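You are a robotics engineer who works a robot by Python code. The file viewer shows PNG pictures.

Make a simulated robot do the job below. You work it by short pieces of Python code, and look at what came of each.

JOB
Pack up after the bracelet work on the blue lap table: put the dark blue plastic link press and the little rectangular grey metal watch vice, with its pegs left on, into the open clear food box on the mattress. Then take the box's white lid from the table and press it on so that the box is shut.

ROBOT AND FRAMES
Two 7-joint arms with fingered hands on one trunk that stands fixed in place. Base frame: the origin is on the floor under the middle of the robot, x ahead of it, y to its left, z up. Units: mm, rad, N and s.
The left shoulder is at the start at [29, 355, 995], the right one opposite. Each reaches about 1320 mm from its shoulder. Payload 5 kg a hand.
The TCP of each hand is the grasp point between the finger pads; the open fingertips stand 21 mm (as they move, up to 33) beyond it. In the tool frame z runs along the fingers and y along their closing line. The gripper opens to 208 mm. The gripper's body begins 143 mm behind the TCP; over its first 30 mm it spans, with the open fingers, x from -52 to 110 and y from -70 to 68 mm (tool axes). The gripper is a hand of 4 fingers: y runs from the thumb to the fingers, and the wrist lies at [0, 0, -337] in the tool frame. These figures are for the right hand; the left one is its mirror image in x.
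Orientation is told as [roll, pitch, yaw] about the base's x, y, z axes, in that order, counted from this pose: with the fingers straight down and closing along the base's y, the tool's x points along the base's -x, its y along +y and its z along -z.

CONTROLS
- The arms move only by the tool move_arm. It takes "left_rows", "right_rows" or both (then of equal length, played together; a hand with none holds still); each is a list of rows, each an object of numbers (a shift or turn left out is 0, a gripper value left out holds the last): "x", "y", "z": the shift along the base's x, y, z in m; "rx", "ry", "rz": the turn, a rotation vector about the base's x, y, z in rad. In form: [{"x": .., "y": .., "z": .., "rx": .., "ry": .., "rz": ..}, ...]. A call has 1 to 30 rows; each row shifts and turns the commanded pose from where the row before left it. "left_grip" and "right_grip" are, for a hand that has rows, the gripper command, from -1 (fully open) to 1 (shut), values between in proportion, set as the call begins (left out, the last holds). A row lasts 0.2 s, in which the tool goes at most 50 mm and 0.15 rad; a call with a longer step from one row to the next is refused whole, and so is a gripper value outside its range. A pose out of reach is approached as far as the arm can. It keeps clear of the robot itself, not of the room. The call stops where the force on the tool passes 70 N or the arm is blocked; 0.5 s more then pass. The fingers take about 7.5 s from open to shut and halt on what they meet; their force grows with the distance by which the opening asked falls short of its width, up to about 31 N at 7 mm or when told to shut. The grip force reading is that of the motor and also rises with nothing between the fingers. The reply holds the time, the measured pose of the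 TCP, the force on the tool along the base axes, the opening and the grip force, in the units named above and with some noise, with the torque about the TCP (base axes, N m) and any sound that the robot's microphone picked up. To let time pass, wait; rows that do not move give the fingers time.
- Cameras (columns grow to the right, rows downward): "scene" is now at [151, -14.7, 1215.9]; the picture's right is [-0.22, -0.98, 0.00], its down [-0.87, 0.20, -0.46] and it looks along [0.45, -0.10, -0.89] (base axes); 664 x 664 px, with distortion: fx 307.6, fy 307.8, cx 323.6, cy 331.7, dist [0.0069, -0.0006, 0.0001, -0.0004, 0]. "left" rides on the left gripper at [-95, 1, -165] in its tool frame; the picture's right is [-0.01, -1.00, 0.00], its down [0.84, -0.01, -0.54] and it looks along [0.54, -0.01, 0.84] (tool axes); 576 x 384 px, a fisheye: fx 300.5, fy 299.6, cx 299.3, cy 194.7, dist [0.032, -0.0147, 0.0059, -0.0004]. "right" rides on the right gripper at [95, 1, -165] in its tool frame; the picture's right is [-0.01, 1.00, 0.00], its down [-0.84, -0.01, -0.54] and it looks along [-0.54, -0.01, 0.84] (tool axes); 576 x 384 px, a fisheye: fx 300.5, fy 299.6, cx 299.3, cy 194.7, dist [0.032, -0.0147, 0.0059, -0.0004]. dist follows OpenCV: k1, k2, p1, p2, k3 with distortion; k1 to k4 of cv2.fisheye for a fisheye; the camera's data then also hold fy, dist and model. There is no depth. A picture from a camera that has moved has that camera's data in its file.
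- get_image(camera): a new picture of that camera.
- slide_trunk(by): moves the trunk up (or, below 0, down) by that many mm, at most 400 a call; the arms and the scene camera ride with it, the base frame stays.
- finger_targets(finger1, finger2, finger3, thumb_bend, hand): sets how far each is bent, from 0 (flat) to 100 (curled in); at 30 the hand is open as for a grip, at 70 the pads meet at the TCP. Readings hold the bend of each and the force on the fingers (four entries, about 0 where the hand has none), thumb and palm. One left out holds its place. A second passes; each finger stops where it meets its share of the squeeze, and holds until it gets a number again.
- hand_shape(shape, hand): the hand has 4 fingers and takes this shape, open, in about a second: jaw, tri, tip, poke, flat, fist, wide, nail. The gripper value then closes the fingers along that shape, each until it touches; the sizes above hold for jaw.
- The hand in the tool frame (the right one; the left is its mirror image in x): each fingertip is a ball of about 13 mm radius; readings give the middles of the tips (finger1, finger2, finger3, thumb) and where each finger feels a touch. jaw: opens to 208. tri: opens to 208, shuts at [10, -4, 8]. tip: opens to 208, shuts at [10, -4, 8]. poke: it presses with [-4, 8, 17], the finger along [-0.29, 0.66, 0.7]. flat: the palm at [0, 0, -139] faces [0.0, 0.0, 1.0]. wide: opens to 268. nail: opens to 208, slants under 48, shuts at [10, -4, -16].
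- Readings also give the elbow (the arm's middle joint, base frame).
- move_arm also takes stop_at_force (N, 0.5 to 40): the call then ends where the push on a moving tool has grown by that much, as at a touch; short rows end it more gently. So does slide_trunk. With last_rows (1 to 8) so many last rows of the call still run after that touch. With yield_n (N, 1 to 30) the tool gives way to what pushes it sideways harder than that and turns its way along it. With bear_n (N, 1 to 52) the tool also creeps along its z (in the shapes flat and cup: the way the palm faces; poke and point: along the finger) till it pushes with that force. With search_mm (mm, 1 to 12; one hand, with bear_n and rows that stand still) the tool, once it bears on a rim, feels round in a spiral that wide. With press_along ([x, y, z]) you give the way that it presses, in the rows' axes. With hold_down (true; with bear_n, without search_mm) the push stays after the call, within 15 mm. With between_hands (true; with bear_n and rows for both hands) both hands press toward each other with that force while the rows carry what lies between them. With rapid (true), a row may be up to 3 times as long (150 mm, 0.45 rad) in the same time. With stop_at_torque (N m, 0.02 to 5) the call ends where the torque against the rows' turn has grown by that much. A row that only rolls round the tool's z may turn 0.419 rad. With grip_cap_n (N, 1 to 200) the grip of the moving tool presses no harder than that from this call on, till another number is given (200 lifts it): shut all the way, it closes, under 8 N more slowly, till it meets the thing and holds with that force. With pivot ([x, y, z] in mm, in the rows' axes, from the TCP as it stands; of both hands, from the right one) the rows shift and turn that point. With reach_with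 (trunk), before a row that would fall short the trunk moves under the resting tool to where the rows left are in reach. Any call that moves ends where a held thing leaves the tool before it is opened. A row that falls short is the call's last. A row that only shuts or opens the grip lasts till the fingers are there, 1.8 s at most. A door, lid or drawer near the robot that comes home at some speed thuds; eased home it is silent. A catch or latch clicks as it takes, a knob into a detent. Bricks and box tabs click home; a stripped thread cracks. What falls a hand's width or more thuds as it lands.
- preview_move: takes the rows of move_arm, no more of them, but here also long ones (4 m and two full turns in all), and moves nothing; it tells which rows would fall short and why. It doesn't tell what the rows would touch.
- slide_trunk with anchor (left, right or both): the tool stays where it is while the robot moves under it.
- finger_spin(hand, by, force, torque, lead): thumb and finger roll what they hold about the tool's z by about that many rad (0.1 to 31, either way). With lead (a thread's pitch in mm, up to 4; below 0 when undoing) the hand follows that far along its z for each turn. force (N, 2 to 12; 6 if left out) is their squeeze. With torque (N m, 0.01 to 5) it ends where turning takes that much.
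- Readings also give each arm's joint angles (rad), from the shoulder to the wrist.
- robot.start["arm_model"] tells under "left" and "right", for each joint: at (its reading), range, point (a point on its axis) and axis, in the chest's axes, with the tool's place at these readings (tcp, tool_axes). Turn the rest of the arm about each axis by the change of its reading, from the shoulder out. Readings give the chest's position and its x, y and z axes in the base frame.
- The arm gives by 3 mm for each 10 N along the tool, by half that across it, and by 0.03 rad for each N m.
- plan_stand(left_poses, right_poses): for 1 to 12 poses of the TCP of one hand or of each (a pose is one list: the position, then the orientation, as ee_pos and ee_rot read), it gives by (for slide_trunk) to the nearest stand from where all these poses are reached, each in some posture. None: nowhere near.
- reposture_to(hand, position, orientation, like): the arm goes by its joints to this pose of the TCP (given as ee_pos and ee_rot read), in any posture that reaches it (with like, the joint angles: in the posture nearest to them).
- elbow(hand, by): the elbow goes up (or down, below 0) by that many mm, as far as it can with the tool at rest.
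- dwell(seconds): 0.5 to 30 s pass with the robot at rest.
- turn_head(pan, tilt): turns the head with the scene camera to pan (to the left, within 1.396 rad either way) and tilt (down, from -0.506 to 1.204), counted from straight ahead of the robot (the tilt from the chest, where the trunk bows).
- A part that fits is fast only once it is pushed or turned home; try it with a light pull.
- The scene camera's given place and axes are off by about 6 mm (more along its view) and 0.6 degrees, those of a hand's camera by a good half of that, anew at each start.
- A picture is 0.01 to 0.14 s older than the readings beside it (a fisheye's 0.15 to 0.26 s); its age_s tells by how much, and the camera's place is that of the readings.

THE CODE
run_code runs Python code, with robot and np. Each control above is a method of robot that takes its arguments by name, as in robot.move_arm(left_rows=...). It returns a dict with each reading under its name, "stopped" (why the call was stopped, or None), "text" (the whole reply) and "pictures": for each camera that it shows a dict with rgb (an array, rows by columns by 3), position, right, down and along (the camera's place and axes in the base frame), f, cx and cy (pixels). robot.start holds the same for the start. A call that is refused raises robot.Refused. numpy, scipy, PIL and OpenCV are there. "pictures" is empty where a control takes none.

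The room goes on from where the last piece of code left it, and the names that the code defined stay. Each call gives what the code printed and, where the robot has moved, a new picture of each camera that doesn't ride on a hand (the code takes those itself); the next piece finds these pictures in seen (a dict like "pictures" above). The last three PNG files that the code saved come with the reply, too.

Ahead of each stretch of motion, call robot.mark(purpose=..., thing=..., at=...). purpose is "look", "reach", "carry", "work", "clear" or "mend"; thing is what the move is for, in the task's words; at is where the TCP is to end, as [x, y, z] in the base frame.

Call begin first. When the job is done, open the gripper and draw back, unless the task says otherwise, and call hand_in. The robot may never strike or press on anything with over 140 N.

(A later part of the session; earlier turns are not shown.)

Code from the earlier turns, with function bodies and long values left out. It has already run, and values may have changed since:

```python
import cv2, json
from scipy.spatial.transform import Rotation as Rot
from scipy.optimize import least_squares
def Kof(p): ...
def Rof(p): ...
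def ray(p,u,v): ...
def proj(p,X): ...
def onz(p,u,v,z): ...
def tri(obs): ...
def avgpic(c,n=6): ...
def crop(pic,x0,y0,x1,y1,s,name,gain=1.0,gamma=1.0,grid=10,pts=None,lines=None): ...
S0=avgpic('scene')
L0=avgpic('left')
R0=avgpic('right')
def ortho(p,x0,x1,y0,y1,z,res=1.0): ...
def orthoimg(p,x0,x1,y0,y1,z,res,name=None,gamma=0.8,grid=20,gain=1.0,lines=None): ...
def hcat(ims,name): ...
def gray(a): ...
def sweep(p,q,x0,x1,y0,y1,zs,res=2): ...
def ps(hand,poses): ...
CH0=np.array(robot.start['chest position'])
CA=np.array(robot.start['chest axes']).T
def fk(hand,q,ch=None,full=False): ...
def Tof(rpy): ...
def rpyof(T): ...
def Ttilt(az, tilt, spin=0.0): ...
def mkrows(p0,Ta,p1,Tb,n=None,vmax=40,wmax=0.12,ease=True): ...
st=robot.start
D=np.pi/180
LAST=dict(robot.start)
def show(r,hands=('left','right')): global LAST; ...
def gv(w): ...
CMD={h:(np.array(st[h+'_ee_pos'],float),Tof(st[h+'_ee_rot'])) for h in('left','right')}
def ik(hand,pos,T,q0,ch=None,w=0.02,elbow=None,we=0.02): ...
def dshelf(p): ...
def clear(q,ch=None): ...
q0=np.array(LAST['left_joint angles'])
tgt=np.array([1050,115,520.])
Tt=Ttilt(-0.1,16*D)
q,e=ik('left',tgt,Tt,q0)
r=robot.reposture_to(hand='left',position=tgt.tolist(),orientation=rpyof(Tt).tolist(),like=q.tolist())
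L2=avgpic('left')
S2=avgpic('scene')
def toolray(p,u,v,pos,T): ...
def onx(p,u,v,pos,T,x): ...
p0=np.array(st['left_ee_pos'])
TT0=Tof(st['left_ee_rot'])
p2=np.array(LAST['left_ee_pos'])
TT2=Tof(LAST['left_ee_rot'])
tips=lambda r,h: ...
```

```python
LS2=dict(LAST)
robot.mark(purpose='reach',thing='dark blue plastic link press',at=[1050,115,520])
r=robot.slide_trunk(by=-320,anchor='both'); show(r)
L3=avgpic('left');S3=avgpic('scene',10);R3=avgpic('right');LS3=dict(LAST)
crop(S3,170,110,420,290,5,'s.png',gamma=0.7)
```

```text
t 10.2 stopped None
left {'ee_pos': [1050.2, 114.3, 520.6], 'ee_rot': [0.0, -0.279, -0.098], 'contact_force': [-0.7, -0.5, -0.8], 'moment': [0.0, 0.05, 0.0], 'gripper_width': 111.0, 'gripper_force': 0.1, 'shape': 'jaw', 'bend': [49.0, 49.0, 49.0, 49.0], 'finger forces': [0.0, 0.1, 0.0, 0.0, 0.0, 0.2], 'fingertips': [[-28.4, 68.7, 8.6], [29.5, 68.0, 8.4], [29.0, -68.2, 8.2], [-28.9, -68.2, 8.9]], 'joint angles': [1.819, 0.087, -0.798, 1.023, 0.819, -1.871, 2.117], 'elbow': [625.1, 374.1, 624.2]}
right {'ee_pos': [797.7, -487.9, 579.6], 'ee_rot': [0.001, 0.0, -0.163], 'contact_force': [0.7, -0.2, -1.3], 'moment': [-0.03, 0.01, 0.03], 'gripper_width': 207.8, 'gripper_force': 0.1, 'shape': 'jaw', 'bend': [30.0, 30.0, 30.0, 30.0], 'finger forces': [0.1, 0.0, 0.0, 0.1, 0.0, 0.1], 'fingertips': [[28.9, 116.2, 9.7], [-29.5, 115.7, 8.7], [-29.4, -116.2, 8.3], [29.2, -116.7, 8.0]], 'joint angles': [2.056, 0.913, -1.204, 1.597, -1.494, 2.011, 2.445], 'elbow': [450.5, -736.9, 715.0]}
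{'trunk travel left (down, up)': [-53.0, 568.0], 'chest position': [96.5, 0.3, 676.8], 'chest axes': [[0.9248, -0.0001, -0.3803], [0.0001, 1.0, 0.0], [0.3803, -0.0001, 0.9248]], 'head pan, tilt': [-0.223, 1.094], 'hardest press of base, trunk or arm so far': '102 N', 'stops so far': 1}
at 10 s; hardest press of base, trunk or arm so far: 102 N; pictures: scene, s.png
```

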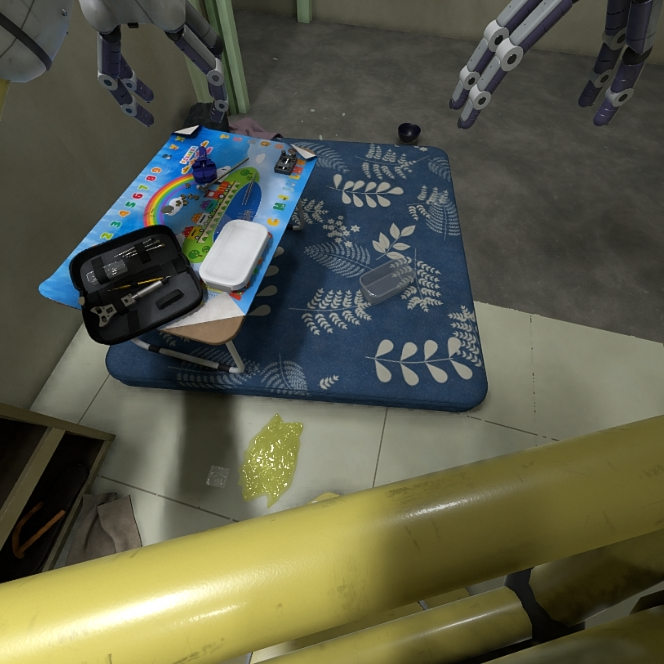

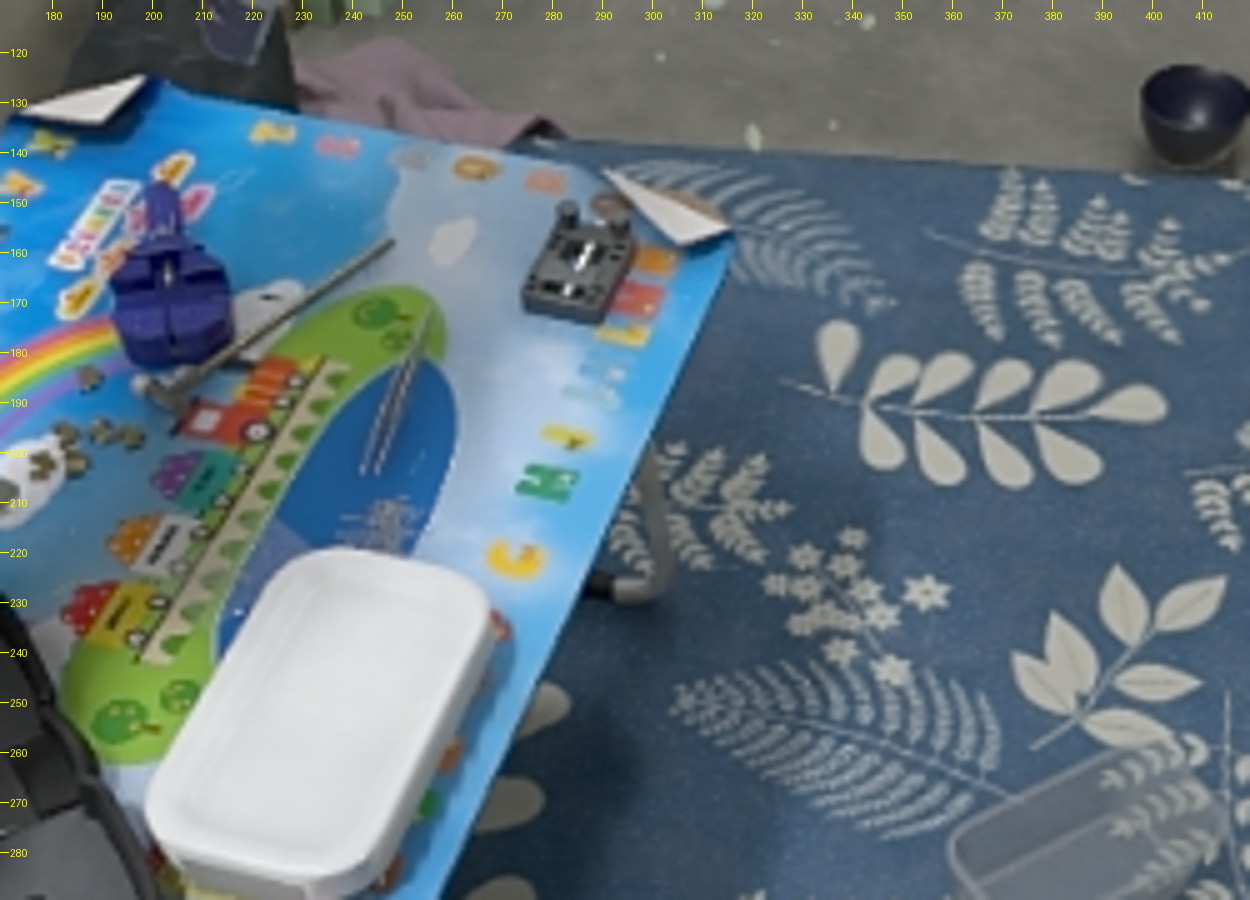

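```python
CA_start=CA.copy();CH_start=CH0.copy()
CH0=np.array(LAST['chest position']); CA=np.array(LAST['chest axes']).T
for h in('left','right'): print(fk(h,LAST[h+'_joint angles'])[0].round(1))
for p,c in[(S0,'scene'),(S2,'scene'),(S3,'scene'),(L0,'left'),(L2,'left'),(L3,'left'),(R0,'right'),(R3,'right')]: p['cam']=c
def feat(a):
    a=a.astype(np.float32); a=np.log(np.clip(a,0,255)+20)
    return cv2.GaussianBlur(a,(0,0),1.2)-cv2.GaussianBlur(a,(0,0),8)
def match(p,q,centers,z,half,res,srch,thr=0.75):
    out=[]
    for cx,cy in centers:
        ok=True
        for pp in(p,q):
            uv=proj(pp,[[cx+a*half,cy+b*half,z] for a in(-1,1) for b in(-1,1)]);H,W=pp['rgb'].shape[:2]
            if uv.min()<1 or uv[:,0].max()>W-2 or uv[:,1].max()>H-2: ok=False
            if (np.array([cx,cy,z])-pp['position'])@pp['along']<50: ok=False
        if not ok: continue
        m=half+srch
        A=feat(ortho(p,cx-m,cx+m,cy-m,cy+m,z,res));B=feat(ortho(q,cx-m,cx+m,cy-m,cy+m,z,res))
        k=int(round(srch/res));A=A[k:-k,k:-k]
        if A.std()<0.04: continue
        c=cv2.matchTemplate(B,A,cv2.TM_CCOEFF_NORMED);i,j=np.unravel_index(c.argmax(),c.shape)
        if c.max()<thr or i in(0,c.shape[0]-1) or j in(0,c.shape[1]-1): continue
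        Hs=np.array([[c[i-1,j]-2*c[i,j]+c[i+1,j],(c[i+1,j+1]+c[i-1,j-1]-c[i+1,j-1]-c[i-1,j+1])/4],[0,c[i,j-1]-2*c[i,j]+c[i,j+1]]]);Hs[1,0]=Hs[0,1]
        ev=np.linalg.eigvalsh(-Hs)
        if ev[0]<0.25*ev[1]: continue
        di,dj=-np.linalg.solve(Hs,[(c[i+1,j]-c[i-1,j])/2,(c[i,j+1]-c[i,j-1])/2])
        dx=-(i+di-k)*res;dy=-(j+dj-k)*res
        out.append((p,proj(p,[cx,cy,z])[0],q,proj(q,[cx+dx,cy+dy,z])[0],(cx,cy)))
    return out
tabc=[(855,-20),(850,150),(895,130),(935,110),(965,85),(1125,160),(1175,120),(1200,65),(1180,30),(1140,-42),(1120,-78),(1120,215),(1170,210),(1075,235),(1045,252),(1015,267),(985,280),(955,295),(900,322),(870,337),(905,-42),(930,-55),(795,150),(880,95)]
matc=[(x,y) for x in range(560,1400,70) for y in range(-650,-100,70) if not(690<x<910 and -440<y<-190)]+[(720,-190),(760,-170),(700,-390),(800,-450),(920,-390)]
OBS=[]
views=[S2,S3,L0,L2,L3,R0,R3]
import itertools
for p,q in itertools.combinations(views,2):
    if np.linalg.norm(p['position']-q['position'])<20: continue
    a=match(p,q,tabc,354,20,1.0,16) if 'right' not in(p['cam'],q['cam']) else []
    b=match(p,q,matc,78,42,1.5,24)
    OBS+=[o+(0,) for o in a]+[o+(1,) for o in b]; print(p['cam'],q['cam'],len(a),len(b))
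CI={'scene':0,'left':1,'right':2}
CAL=np.zeros(20);CAL[18:]=[354,78]
def cal(p,x=None):
    x=CAL if x is None else x
    e=x[6*CI[p['cam']]:6*CI[p['cam']]+6];R=Rof(p);q=dict(p)
    q['position']=np.array(p['position'])+R@e[:3];R2=R@Rot.from_rotvec(e[3:]/1000).as_matrix()
    q['right'],q['down'],q['along']=R2.T; return q
def resid(x):
    out=[];C={}
    for p,a,q,b,c,k in OBS:
        for v in(p,q):
            if id(v) not in C:
                w=cal(v,x);C[id(v)]=(w['position'],Rof(w))
    for (p,a,q,b,c,k),(na,nb) in zip(OBS,NR):
        X=[]
        for v,n in((p,na),(q,nb)):
            o,R=C[id(v)];d=R@n;X.append((o+d*(x[18+k]-o[2])/d[2])[:2])
        out.append((X[0]-X[1])/(1.0 if k==0 else 1.8))
    pr=np.array([4,4,6,7,7,7]+[2.2,2.2,3.3,4,4,4]*2)
    return np.concatenate(out+[x[:18]/pr])
def solve():
    global NR,CAL
    NR=[(Rof(p).T@ray(p,*a)[1],Rof(q).T@ray(q,*b)[1]) for p,a,q,b,c,k in OBS]
    s=least_squares(resid,CAL,loss='soft_l1');CAL=s.x
    print(CAL[:18].reshape(3,6).round(1),CAL[18:].round(1),'med',np.median(np.abs(s.fun[:-18])).round(2),np.percentile(np.abs(s.fun[:-18]),90).round(2))
solve()
```

```text
[1050.   115.3  520.4]
[ 796.5 -488.   580.2]
scene scene 18 67
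scene left 3 19
scene left 10 18
scene left 9 17
scene right 0 49
scene right 0 50
scene left 3 19
scene left 12 22
scene left 12 20
scene right 0 51
scene right 0 51
left left 3 0
left left 2 2
left right 0 9
left right 0 9
left right 0 20
left right 0 19
left right 0 22
left right 0 21
[[ -6.4  -3.  -10.9   3.6  10.6  -9.9]
 [ -1.4   0.6  -9.8  -5.1   5.5   8.2]
 [ -1.    2.8  -7.7  -5.7   1.3   0.4]] [364.1  93.9] med 0.32 2.09
at 10 s; hardest press of base, trunk or arm so far: 102 N; pictures: none, as the robot has not moved
```

```python
print([robot.get_image(camera='scene')['pictures']['scene']['position'] for _ in range(3)],[robot.get_image(camera='left')['pictures']['left']['position'] for _ in range(3)])
def ballline(p,c,r=13):
    d=c-p['position'];d/=np.linalg.norm(d);a=np.cross(d,[0.3,0.2,0.9]);a/=np.linalg.norm(a);b=np.cross(d,a)
    t=np.linspace(0,2*np.pi,40);return proj(p,c+r*(np.outer(np.cos(t),a)+np.outer(np.sin(t),b)))
RED=(255,0,0);GRN=(0,255,0)
def tl(p,rd,h,col=RED): return [(ballline(p,c),col) for c in tips(rd,h)]
hcat([crop(S3,120,70,240,140,6,None,gamma=0.6,lines=tl(S3,LS3,'left')+tl(cal(S3),LS3,'left',GRN)),crop(S3,440,80,630,140,5,None,gamma=0.6,lines=tl(S3,LS3,'right')+tl(cal(S3),LS3,'right',GRN))],'s.png')
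crop(L3,150,105,440,245,5,'l.png',gamma=0.6,lines=tl(L3,LS3,'left')+tl(cal(L3),LS3,'left',GRN))
crop(R3,100,105,500,245,3.6,'r.png',gamma=0.6,lines=tl(R3,LS3,'right')+tl(cal(R3),LS3,'right',GRN))
```

```text
[array([300.3, -14.7, 857.8]), array([300.3, -14.7, 857.8]), array([300.3, -14.7, 857.8])] [array([1094.7,  112.3,  706.3]), array([1094.7,  112.3,  706.3]), array([1094.7,  112.3,  706.3])]
at 10 s; hardest press of base, trunk or arm so far: 102 N; pictures: s.png, l.png, r.png
```

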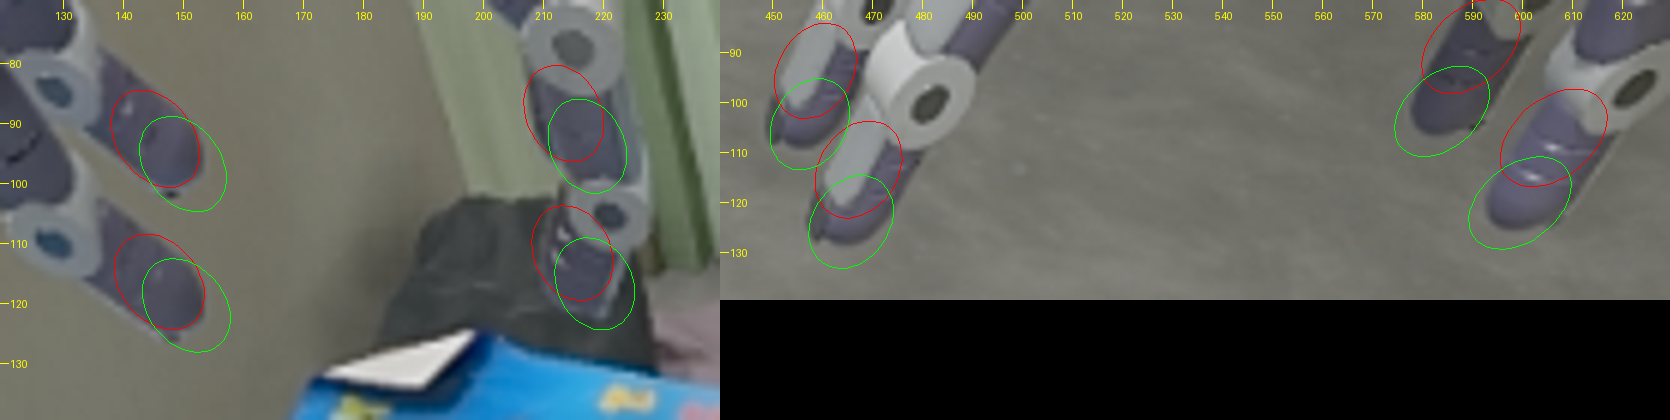

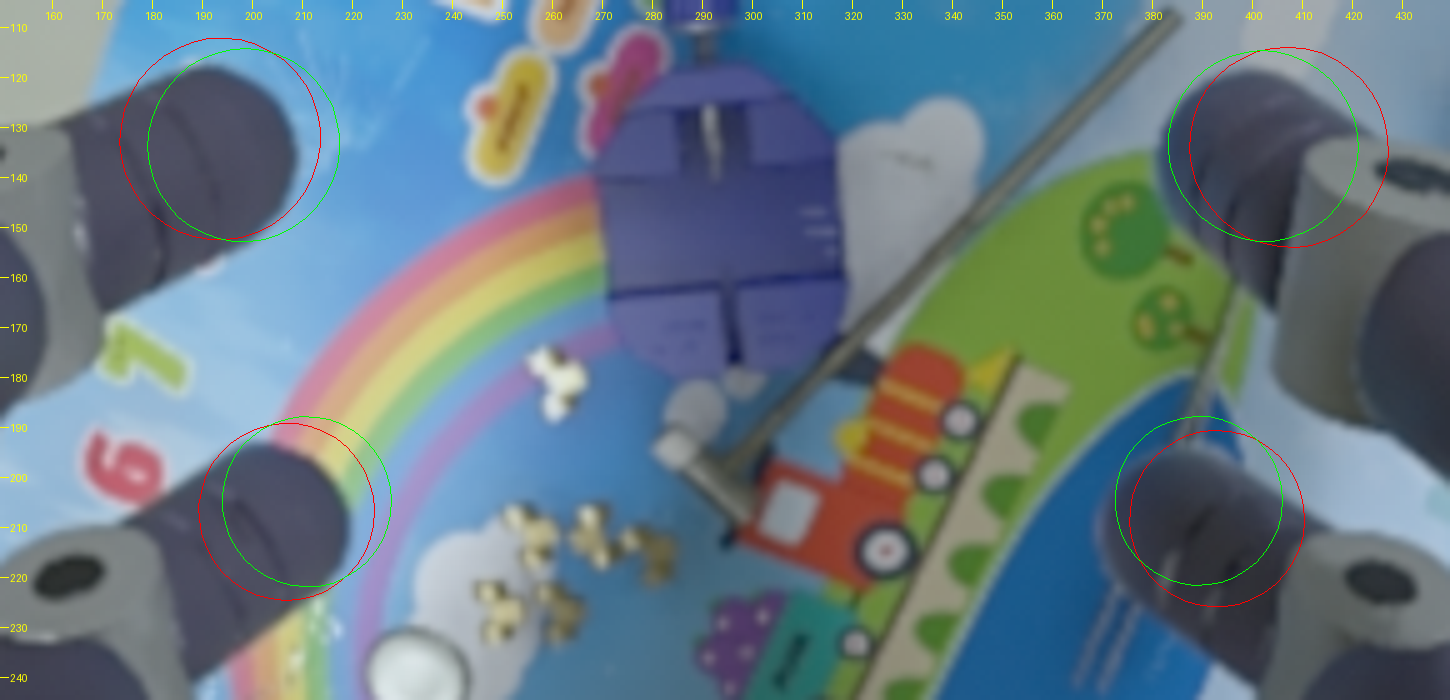

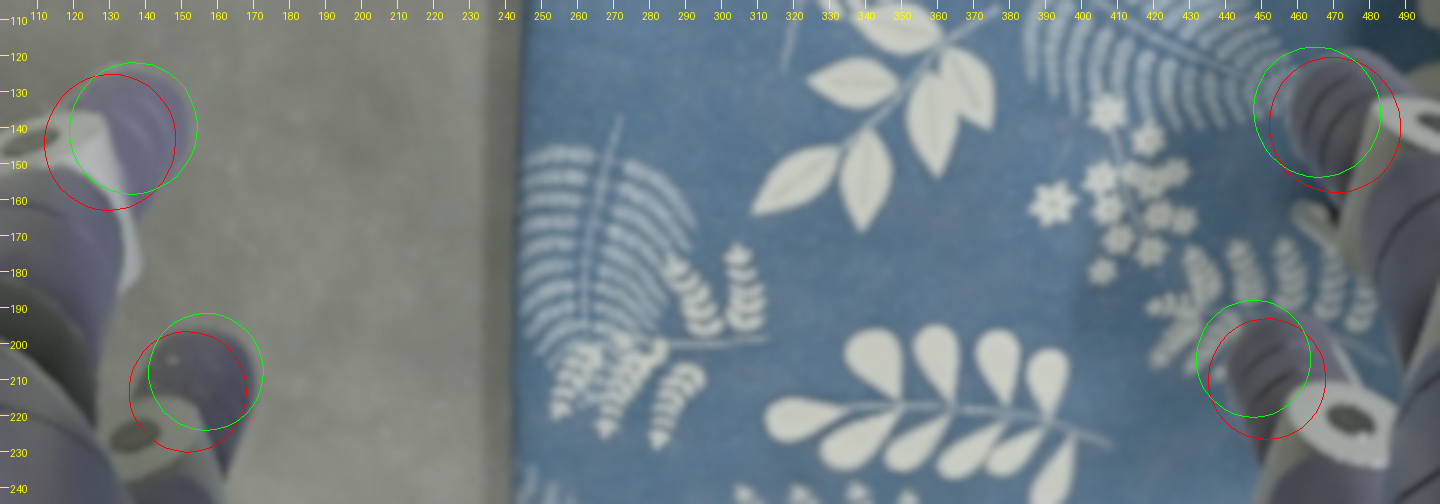

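```python
MNT={}
for h,prs,mp in[('left',[(L0,st),(L2,LS2),(L3,LS3)],[-95,1,-165]),('right',[(R0,st),(R3,LS3)],[95,1,-165])]:
    Rs=[Tof(rd[h+'_ee_rot']).T@Rof(p) for p,rd in prs]
    print([ (Tof(rd[h+'_ee_rot']).T@(p['position']-rd[h+'_ee_pos'])).round(1) for p,rd in prs])
    MNT[h]=(np.array(mp,float),Rot.from_matrix(Rs).mean().as_matrix()); print(MNT[h][1].T.round(4))
def toolpose(p):
    mp,MR=MNT[p['cam']];T=Rof(p)@MR.T;return np.array(p['position'])-T@mp,T
def tipsw(p,rd):
    pos,T=toolpose(p);return pos+np.array(rd[p['cam']+'_fingertips'])@T.T
TL=tipsw(L3,LS3);TR=tipsw(R3,LS3)
ANC=[(L3,TL[i],uv,s) for i,uv,s in[(0,(191,135.5),2),(1,(203.5,208.5),1.2),(2,(385,209),1.2),(3,(398.5,136.2),2)]]
ANC+=[(R3,TR[i],uv,s) for i,uv,s in[(0,(475.5,135.5),2),(1,(456,207.5),1.5),(2,(155.5,212),1.5),(3,(134.5,140),2)]]
ANC+=[(S3,TL[i],uv,1) for i,uv in[(0,(148,95)),(1,(147.5,118.5)),(2,(216.5,115.5))]]
ANC+=[(S3,TR[i],uv,1) for i,uv in[(1,(456,101)),(0,(465.5,120)),(2,(585,98)),(3,(601,117))]]
VI={id(v):i for i,v in enumerate(views)}
def resid(x):
    out=[];C={}
    for v in views:
        w=cal(v,x);e=x[20+6*VI[id(v)]:26+6*VI[id(v)]]
        C[id(v)]=(w['position']+e[:3],Rot.from_rotvec(e[3:]/1000).as_matrix()@Rof(w))
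    for (p,a,q,b,c,k),(na,nb) in zip(OBS,NR):
        X=[];dd=0
        for v,n in((p,na),(q,nb)):
            o,R=C[id(v)];d=R@n;t=(x[18+k]-o[2])/d[2];X.append((o+d*t)[:2]);dd+=t*t
        out.append((X[0]-X[1])/(np.sqrt(dd)/300*0.5))
    for v,X,uv,s in ANC: out.append((proj(cal(v,x),X)[0]-uv)/s)
    pr=np.array([4,4,6,7,7,7]+[2.2,2.2,3.3,4,4,4]*2)
    return np.concatenate(out+[x[:18]/pr,x[20:]/0.3])
def solve():
    global NR,CAL,FUN
    NR=[(Rof(p).T@ray(p,*a)[1],Rof(q).T@ray(q,*b)[1]) for p,a,q,b,c,k in OBS]
    x0=np.r_[np.zeros(18),354,78,np.zeros(6*len(views))]
    s=least_squares(resid,x0,loss='soft_l1');CAL=s.x[:20];FUN=s.fun
    n=2*len(OBS)
    print(CAL[:18].reshape(3,6).round(1),CAL[18:].round(1),'med',np.median(np.abs(s.fun[:n])).round(2),np.percentile(np.abs(s.fun[:n]),90).round(2))
    print('anc',s.fun[n:n+2*len(ANC)].round(1)); print(s.x[20:].reshape(-1,6).round(1))
solve()
keep=np.linalg.norm(FUN[:2*len(OBS)].reshape(-1,2),axis=1)<1.0; print(keep.mean())
OBS=[o for o,k in zip(OBS,keep) if k]; solve()
```

```text
[array([ -94. ,    1. , -166.2]), array([ -96. ,    0.6, -166.1]), array([ -93.9,    2.4, -166.3])]
[[-1.410e-02 -9.999e-01 -7.000e-04]
 [ 8.416e-01 -1.150e-02 -5.400e-01]
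 [ 5.399e-01 -8.200e-03  8.417e-01]]
[array([  96. ,   -0.8, -164.6]), array([  96.7,    0.2, -165.3])]
[[-1.340e-02  9.999e-01  2.000e-04]
 [-8.437e-01 -1.120e-02 -5.367e-01]
 [-5.366e-01 -7.300e-03  8.438e-01]]
[[-2.7 -0.8 -7.5  2.9  9.4 -8.9]
 [ 1.8 -0.1 -4.8 -2.2  4.1  7.6]
 [-5.4 -0.4 -2.3 -5.   2.9  1.6]] [359.6  87.7] med 0.12 0.41
anc [-0.7  0.4  0.   0.2  0.8  0.1  0.3  0.1 -1.1  0.9 -1.1 -0.3  0.4 -0.6
  0.3  0.8 -1.4 -0.6 -0.5 -0.4 -0.9 -1.1  1.4  0.5  0.1  1.1  0.1  0.6
 -0.1 -0. ]
[[ 0.  -0.1  0.1 -0.2 -0.  -0.1]
 [ 0.   0.1 -0.1  0.1  0.1  0.1]
 [ 0.1 -0.1 -0.  -0.  -0.  -0. ]
 [-2.2 -0.  -0.1 -0.1  3.8 -0.5]
 [ 0.8  0.2  0.1  0.1 -0.7  0.5]
 [-0.2 -0.1 -0.3 -0.1  0.3 -0. ]
 [ 0.1  0.1  0.9  0.1 -0.4  0. ]]
0.9784560143626571
[[-2.6 -0.6 -7.4  3.2  9.3 -8.9]
 [ 2.   0.  -5.  -1.6  3.4  7.4]
 [-5.3 -0.3 -2.2 -5.2  2.8  1.5]] [359.4  87.3] med 0.11 0.37
anc [-0.7  0.4  0.   0.2  0.8  0.1  0.2  0.1 -1.   0.8 -1.  -0.4  0.3 -0.7
  0.2  0.6 -1.4 -0.6 -0.4 -0.4 -0.9 -1.1  1.4  0.4  0.1  1.   0.2  0.5
 -0.1 -0.1]
[[ 0.  -0.1  0.1 -0.2 -0.  -0.1]
 [ 0.   0.1 -0.1  0.1  0.1  0.1]
 [ 0.  -0.1 -0.1  0.  -0.  -0.1]
 [-2.1 -0.  -0.  -0.1  3.7 -0.4]
 [ 0.9  0.1  0.1  0.1 -0.8  0.7]
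 [-0.2 -0.1 -0.3 -0.1  0.3 -0. ]
 [ 0.1  0.1  0.9  0.1 -0.4  0. ]]
at 10 s; hardest press of base, trunk or arm so far: 102 N; pictures: none, as the robot has not moved
```

```python
OBS=[o for o in OBS if o[0] is not L2 and o[2] is not L2]; solve()
cS2,cS3,cL0,cL3,cR0,cR3=[cal(p) for p in(S2,S3,L0,L3,R0,R3)]
hcat([crop(S3,183,138,228,195,15,None,gamma=0.55,grid=5),crop(S3,266,140,306,182,18,None,gamma=0.6,grid=5)],'s.png')
hcat([crop(L3,255,65,335,190,8,None,gamma=0.55,grid=5),crop(L3,430,100,490,165,13,None,gamma=0.5,grid=5)],'l.png')
crop(S3,350,248,425,315,14,'r.png',gamma=0.7,grid=5)
```

```text
[[-2.7 -1.5 -7.1  2.3  9.2 -8.6]
 [ 2.5  0.4 -5.  -0.2  2.2  7.8]
 [-5.5 -0.2 -1.8 -3.9  3.7  2. ]] [359.4  87.8] med 0.09 0.32
anc [-0.8  0.4 -0.2  0.2  0.5 -0.   0.  -0.  -0.9  0.8 -0.9 -0.3  0.2 -0.5
  0.1  0.7 -1.6 -0.7 -0.7 -0.4 -1.  -1.2  1.5  0.3  0.3  1.   0.5  0.3
  0.2 -0.2]
[[ 0.1 -0.2  0.  -0.1 -0.  -0.1]
 [-0.   0.2 -0.1  0.1  0.1  0.1]
 [-0.3 -0.1  0.  -0.   0.2 -0.2]
 [ 0.  -0.   0.  -0.   0.   0. ]
 [ 0.3  0.   0.  -0.  -0.2  0.2]
 [-0.2 -0.1 -0.3 -0.1  0.3 -0. ]
 [ 0.1  0.1  0.7  0.1 -0.4  0. ]]
at 10 s; hardest press of base, trunk or arm so far: 102 N; pictures: s.png, l.png, r.png
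```

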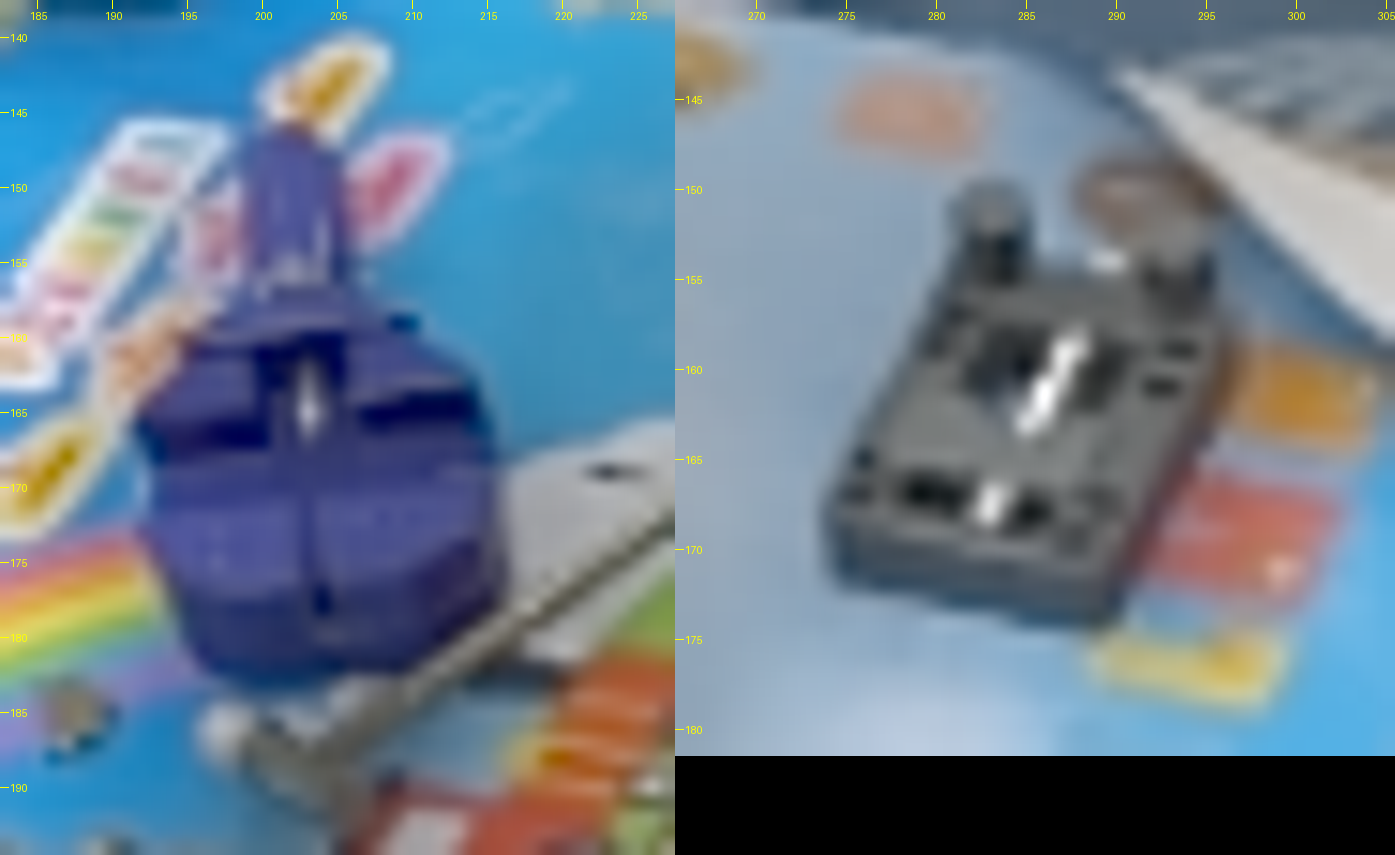

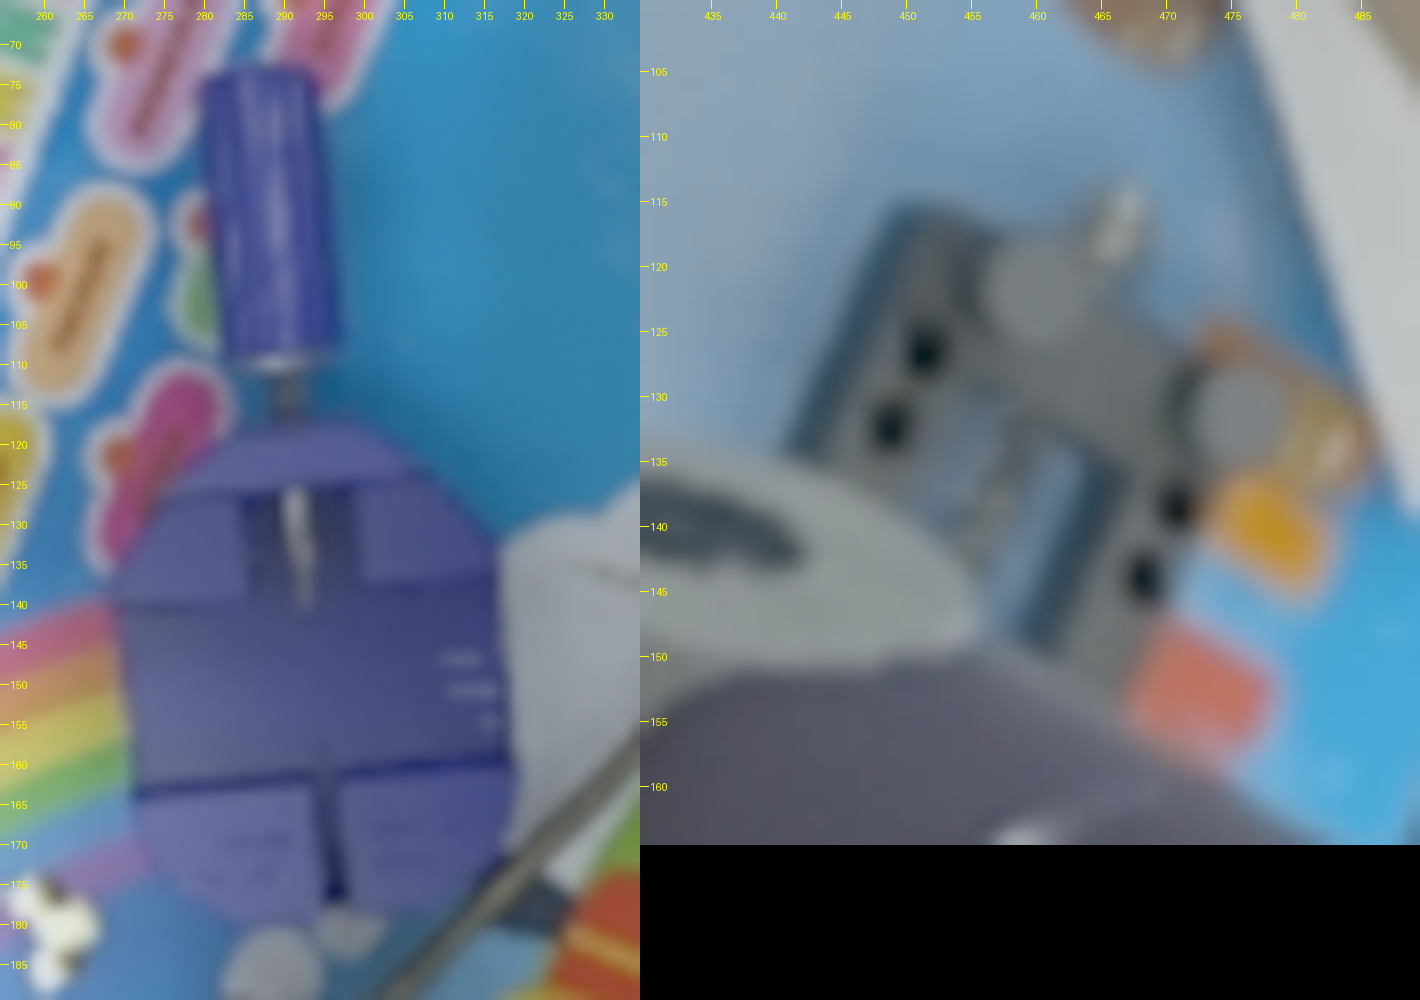

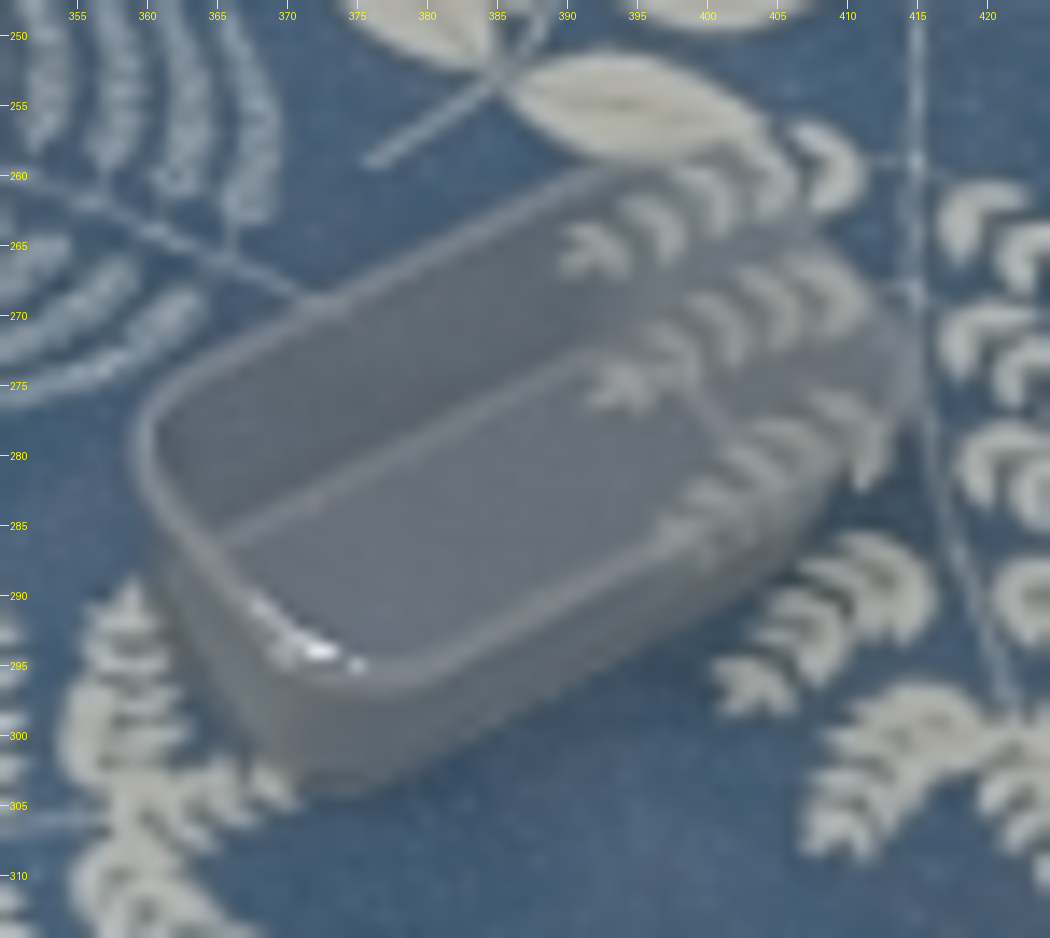

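```python
np.set_printoptions(suppress=True,precision=1)
ZT=359.4;ZM=87.8
for nm,a,b in[('nose top',(203.4,176),(296.8,178.7)),('near block edge',(203,170.3),(295,162.3)),('far block edge L',(196.5,165.6),(277,139.8)),('far block edge R',(210,163.7),(308,137.2)),('back wall',(202.5,159.6),(291.3,125.6)),('handle end',(201.8,146.3),(286.5,73.2)),('handle start',(202,154.3),(289.5,108.5)),
    ('peg1',(283,151.2),(460.3,121.7)),('peg2',(293.3,152.8),(475.7,131.3)),('hole1',(293.5,158.9),(471,138.7)),('hole2',(292.5,160.9),(468.3,144)),('hole3',(280.8,157),(451.5,126.7)),('hole4',(279.8,158.9),(448.7,132.6)),('screw',(289.5,153.8),(467,115.5))]:
    print(nm,tri([(cS3,*a),(cL3,*b)]))
print('nose bottom',onz(cS3,204,182.8,ZT))
print('vice near bottom',onz(cS3,274.6,172,ZT),onz(cS3,289.7,174.4,ZT),'top',onz(cS3,273.6,167.8,ZT+12),onz(cS3,289.3,170.3,ZT+12))
print('vice far bottom',onz(cL3,449,115,ZT),onz(cL3,440.5,133.5,ZT),'top',onz(cL3,452.5,115.7,ZT+12),onz(cL3,466.5,155,ZT+12),onz(cL3,473.5,140,ZT+12))
for uv in[(268,140),(270.8,164),(317,136),(319.3,160),(279.5,75),(294,74),(282,108),(297,107)]: print(uv,onz(cL3,*uv,380))
def sdrr(xy,cx,cy,a,L,W,r):
    d=np.atleast_2d(xy)[:,:2]-[cx,cy];u=d@[np.cos(a),np.sin(a)];v=d@[-np.sin(a),np.cos(a)]
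    qx=np.abs(u)-(L/2-r);qy=np.abs(v)-(W/2-r)
    return np.hypot(np.maximum(qx,0),np.maximum(qy,0))+np.minimum(np.maximum(qx,qy),0)-r
def rr(cx,cy,a,L,W,r,z,n=8):
    P_=[]
    for k,(su,sv) in enumerate([(1,1),(-1,1),(-1,-1),(1,-1)]):
        for t in np.linspace(k*np.pi/2,(k+1)*np.pi/2,n): P_.append([su*(L/2-r)+r*np.cos(t),sv*(W/2-r)+r*np.sin(t)])
    P_.append(P_[0]);P_=np.array(P_);Q=[]
    for a_,b_ in zip(P_[:-1],P_[1:]):
        m=max(1,int(np.linalg.norm(b_-a_)/5));Q+=[a_+(b_-a_)*i/m for i in range(m)]
    Q.append(Q[0]);Q=np.array(Q)
    return np.c_[cx+Q[:,0]*np.cos(a)-Q[:,1]*np.sin(a),cy+Q[:,0]*np.sin(a)+Q[:,1]*np.cos(a),np.full(len(Q),z)]
rim=[(cS3,[(359.7,279),(362,274.8),(367,272),(378,266.5),(390,260.5),(361.5,283.8),(365,288),(372.3,294),(377.5,295.5),(383,293.5),(394,287.5),(414,274),(412,270)]),
     (cR0,[(350,52.7),(370,43),(395,31.8),(403,29.6),(421.3,52),(421.5,63),(416,68.7),(400,76.5),(375,88.5),(365,92),(355,87),(343.5,61)]),
     (cL0,[(465.3,45),(467,38.3),(476,32.3),(490,26.8),(467.3,55),(471.5,66.5),(479,71.3),(490,67.3),(500,63.3),(514,57.5)])]
bot=[(cS3,[(366,286),(378,279.8),(390,273.3),(400,277)]),(cR0,[(370,79),(385,71.3),(400,63.8),(407.5,52),(404,42)]),(cL0,[(474,60.3),(485,56),(500,50.5),(505,30),(507,42)])]
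def f(x):
    cx,cy,a,L,W,r,z,Lb,Wb=x;o=[]
    for p,uv in rim:o+=list(sdrr([onz(p,*q,z) for q in uv],cx,cy,a,L,W,r))
    for p,uv in bot:o+=list(sdrr([onz(p,*q,ZM+2) for q in uv],cx,cy,a,Lb,Wb,15))
    return o
s=least_squares(f,[798,-316,-72*D,158,90,22,140,136,72],loss='soft_l1');BOX=s.x;print('box',s.x,s.x[2]/D,s.fun)
def boxlines(p,B=None):
    cx,cy,a,L,W,r,z,Lb,Wb=BOX if B is None else B
    return [(proj(p,rr(cx,cy,a,L,W,r,z)),RED),(proj(p,rr(cx,cy,a,Lb,Wb,15,ZM+2)),GRN)]
hcat([crop(S3,350,248,425,315,7,None,gamma=0.7,lines=boxlines(cS3)),crop(R0,335,20,430,100,6,None,gamma=0.7,lines=boxlines(cR0)),crop(L0,450,10,535,80,6,None,gamma=0.7,lines=boxlines(cL0))],'r.png')
hcat([crop(S3,190,210,280,305,8,None,gamma=1.5),crop(L3,295,280,405,384,7,None,gamma=0.7)],'l.png')
```

```text
nose top (array([1015. ,  116.9,  378. ]), [0.0, 0.0])
near block edge (array([1034.5,  116.9,  379.3]), [0.3, 0.3])
far block edge L (array([1061.5,  133.6,  375.4]), [1.2, 1.2])
far block edge R (array([1061. ,   99.8,  376.3]), [0.3, 0.3])
back wall (array([1075.9,  116.6,  379.3]), [0.6, 0.6])
handle end (array([1134.1,  116.4,  377.2]), [0.5, 0.5])
handle start (array([1094.9,  116.6,  380.8]), [0.7, 0.7])
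peg1 (array([1069.1,  -84.4,  380.2]), [0.2, 0.2])
peg2 (array([1056.9, -108.2,  380.1]), [0.5, 0.5])
hole1 (array([1046.6, -106.4,  371.2]), [0.2, 0.2])
hole2 (array([1039.9, -102.6,  370.8]), [0.2, 0.2])
hole3 (array([1062.3,  -76.8,  370.5]), [0.6, 0.6])
hole4 (array([1055.1,  -73. ,  370.4]), [0.4, 0.4])
screw (array([1075.6, -101.5,  367.6]), [0.7, 0.7])
nose bottom [1016.4  121.6  359.4]
vice near bottom [1022.6  -53.1  359.4] [1005.9  -88.7  359.4] top [1021.8  -52.   371.4] [1004.6  -88.6  371.4]
vice far bottom [1076.3  -80.1  359.4] [1053.2  -67.4  359.4] top [1076.   -78.6  371.4] [1025.9  -99.6  371.4] [1044.8 -110.   371.4]
(268, 140) [1062.6  144.3  380. ]
(270.8, 164) [1035.3  144.3  380. ]
(317, 136) [1061.8   90.1  380. ]
(319.3, 160) [1034.7   89.8  380. ]
(279.5, 75) [1132.5  124.5  380. ]
(294, 74) [1132.   108.9  380. ]
(282, 108) [1096.2  125.4  380. ]
(297, 107) [1095.7  109.1  380. ]
box [ 799.5 -321.3   -1.2  157.7   85.9   25.   146.   138.    68. ] -71.10858554244993 [-0.3 -0.2  0.2  0.1 -0.  -0.3 -0.5 -3.7 -1.2 -0.5 -0.9  0.4 -0.9  2.3
  2.6  2.3  1.2  1.   0.1 -0.7  0.2  0.8 -0.  -1.5  2.1  0.5 -0.2 -0.6
  0.2  1.8  0.4  0.  -0.7 -0.6 -1.1 -1.  -1.  -0.   0.6  2.5  1.2 -0.
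 -1.2  0.3 -0.4 -0.2  0.6  1.4 -1.6]
at 10 s; hardest press of base, trunk or arm so far: 102 N; pictures: r.png, l.png
```

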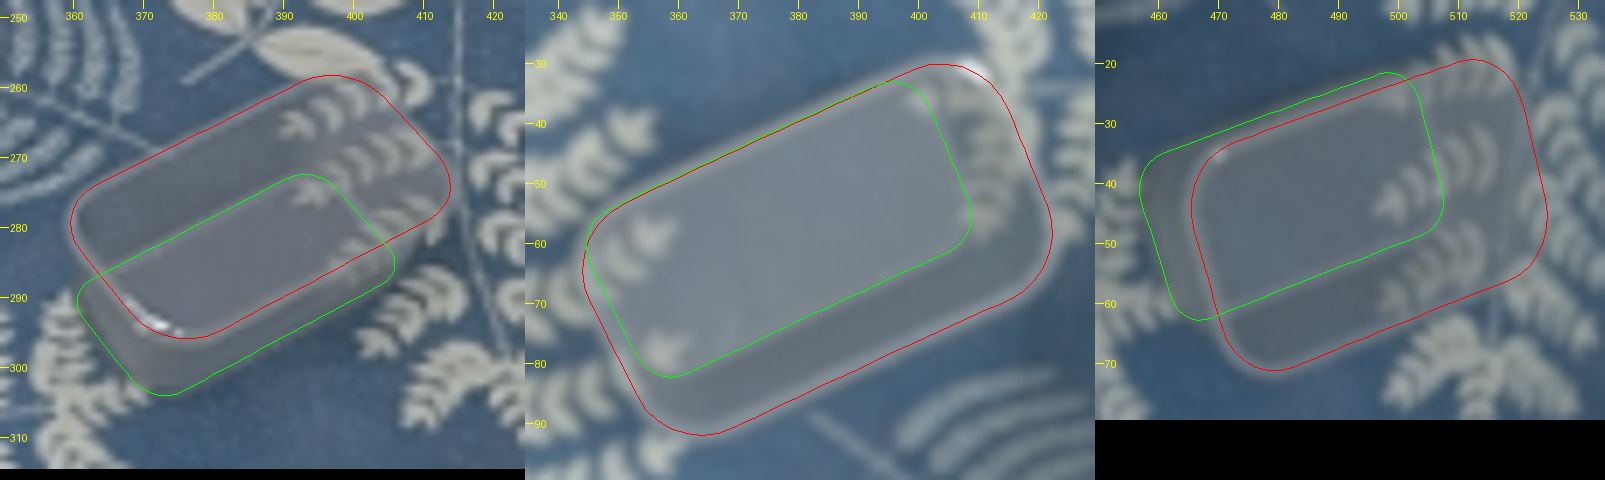

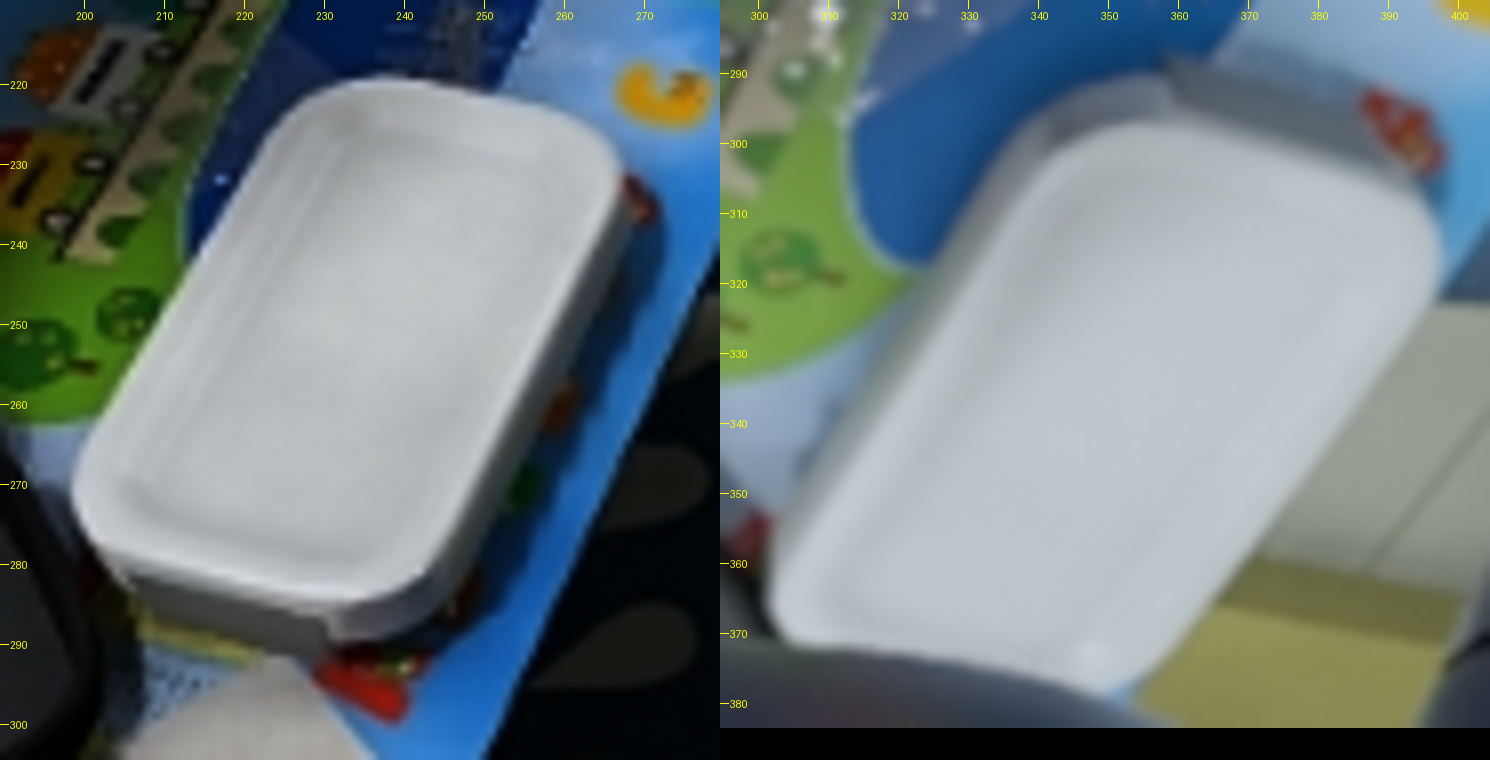

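```python
q0=np.array(LAST['left_joint angles'])
np.set_printoptions(suppress=True,precision=2)
for tgt,tl_,el in [([1110,290,570.],18,(620,300,600)),([1120,285,570.],18,(620,290,600)),([1100,290,600.],20,(620,280,500))]:
    tgt=np.array(tgt);Tt=Ttilt(-0.1,tl_*D)
    for e_ in (None,el):
        q,e=ik('left',tgt,Tt,q0,elbow=e_,we=0.02)
        path=[q0+(q-q0)*t for t in np.linspace(0,1,7)]
        pts=fk('left',q,None,True)[2]
        print(q,round(e,1),'elbow',pts[3].round(),'wrist',pts[5].round(),'clr',[round(clear(x)) for x in path],'z',[round(fk('left',x)[0][2]) for x in path])
qr=np.array(LAST['right_joint angles'])
for nm,pos,T in[('press',[1110,120,385],Ttilt(0,27*D)),('box press',[790,-290,150],Ttilt(109*D,47*D)),('vice',[1050,-85,381],Ttilt(-26.5*D,10*D)),('box vice',[812,-335,131],Ttilt(19*D,10*D)),('lid',[762,66,382],Ttilt(152*D,0)),('lidbox',[799,-321,150],Ttilt(109*D,0))]:
    qr,e=ik('right',np.array(pos,float),T,qr);pts=fk('right',qr,None,True)[2];print(nm,qr,round(e,1),'elbow',pts[3].round(),'wrist',pts[5].round())
```

```text
[ 1.91  0.23 -0.76  0.87  0.84 -1.81  1.87] 0.0 elbow [617. 449. 668.] wrist [1006.  300.  891.] clr [144, 133, 123, 112, 101, 91, 80] z [520, 528, 536, 544, 553, 561, 570]
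[ 1.79 -0.05 -0.03  0.87  0.03 -1.95  1.55] 0.0 elbow [623. 327. 617.] wrist [1006.  300.  891.] clr [144, 151, 158, 165, 172, 178, 184] z [520, 551, 573, 586, 589, 584, 570]
[ 1.93  0.21 -0.77  0.81  0.84 -1.79  1.85] 0.0 elbow [619. 436. 678.] wrist [1016.  295.  891.] clr [144, 135, 126, 117, 108, 99, 90] z [520, 528, 536, 544, 553, 561, 570]
[ 1.81 -0.07 -0.    0.81  0.   -1.92  1.54] 0.0 elbow [623. 320. 631.] wrist [1016.  295.  891.] clr [144, 152, 160, 168, 175, 183, 190] z [520, 553, 576, 590, 593, 586, 570]
[ 1.91  0.26 -0.75  0.95  0.85 -1.84  1.9 ] 0.0 elbow [615. 461. 671.] wrist [985. 301. 917.] clr [144, 132, 119, 107, 94, 82, 70] z [520, 533, 546, 559, 572, 586, 600]
[ 1.78 -0.09  0.04  0.95 -0.05 -1.99  1.51] 0.1 elbow [622. 314. 616.] wrist [985. 301. 917.] clr [144, 153, 162, 171, 179, 187, 195] z [520, 558, 587, 606, 615, 612, 600]
press [ 1.97 -0.27 -1.52  0.51 -1.95  1.27  2.4 ] 0.0 elbow [ 597. -184.  674.] wrist [957. 120. 685.]
box press [ 1.23  0.74 -0.93  1.3  -1.27  1.49  0.01] 0.0 elbow [ 426. -676.  421.] wrist [ 870. -523.  380.]
vice [ 1.85  0.02 -1.15  0.8  -2.12  1.71  2.71] 0.0 elbow [ 624. -333.  627.] wrist [998. -59. 713.]
box vice [ 1.43  0.82 -1.28  1.78 -2.03  1.39  2.16] 0.0 elbow [ 442. -705.  491.] wrist [ 757. -354.  463.]
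lid [ 1.85  0.11 -1.33  1.48 -1.7   1.79  0.26] 0.0 elbow [ 623. -375.  623.] wrist [762.  66. 719.]
lidbox [ 1.55  0.74 -1.36  1.68 -1.88  1.53  0.59] 0.0 elbow [ 485. -672.  517.] wrist [ 799. -321.  487.]
at 10 s; hardest press of base, trunk or arm so far: 102 N; pictures: none, as the robot has not moved
```

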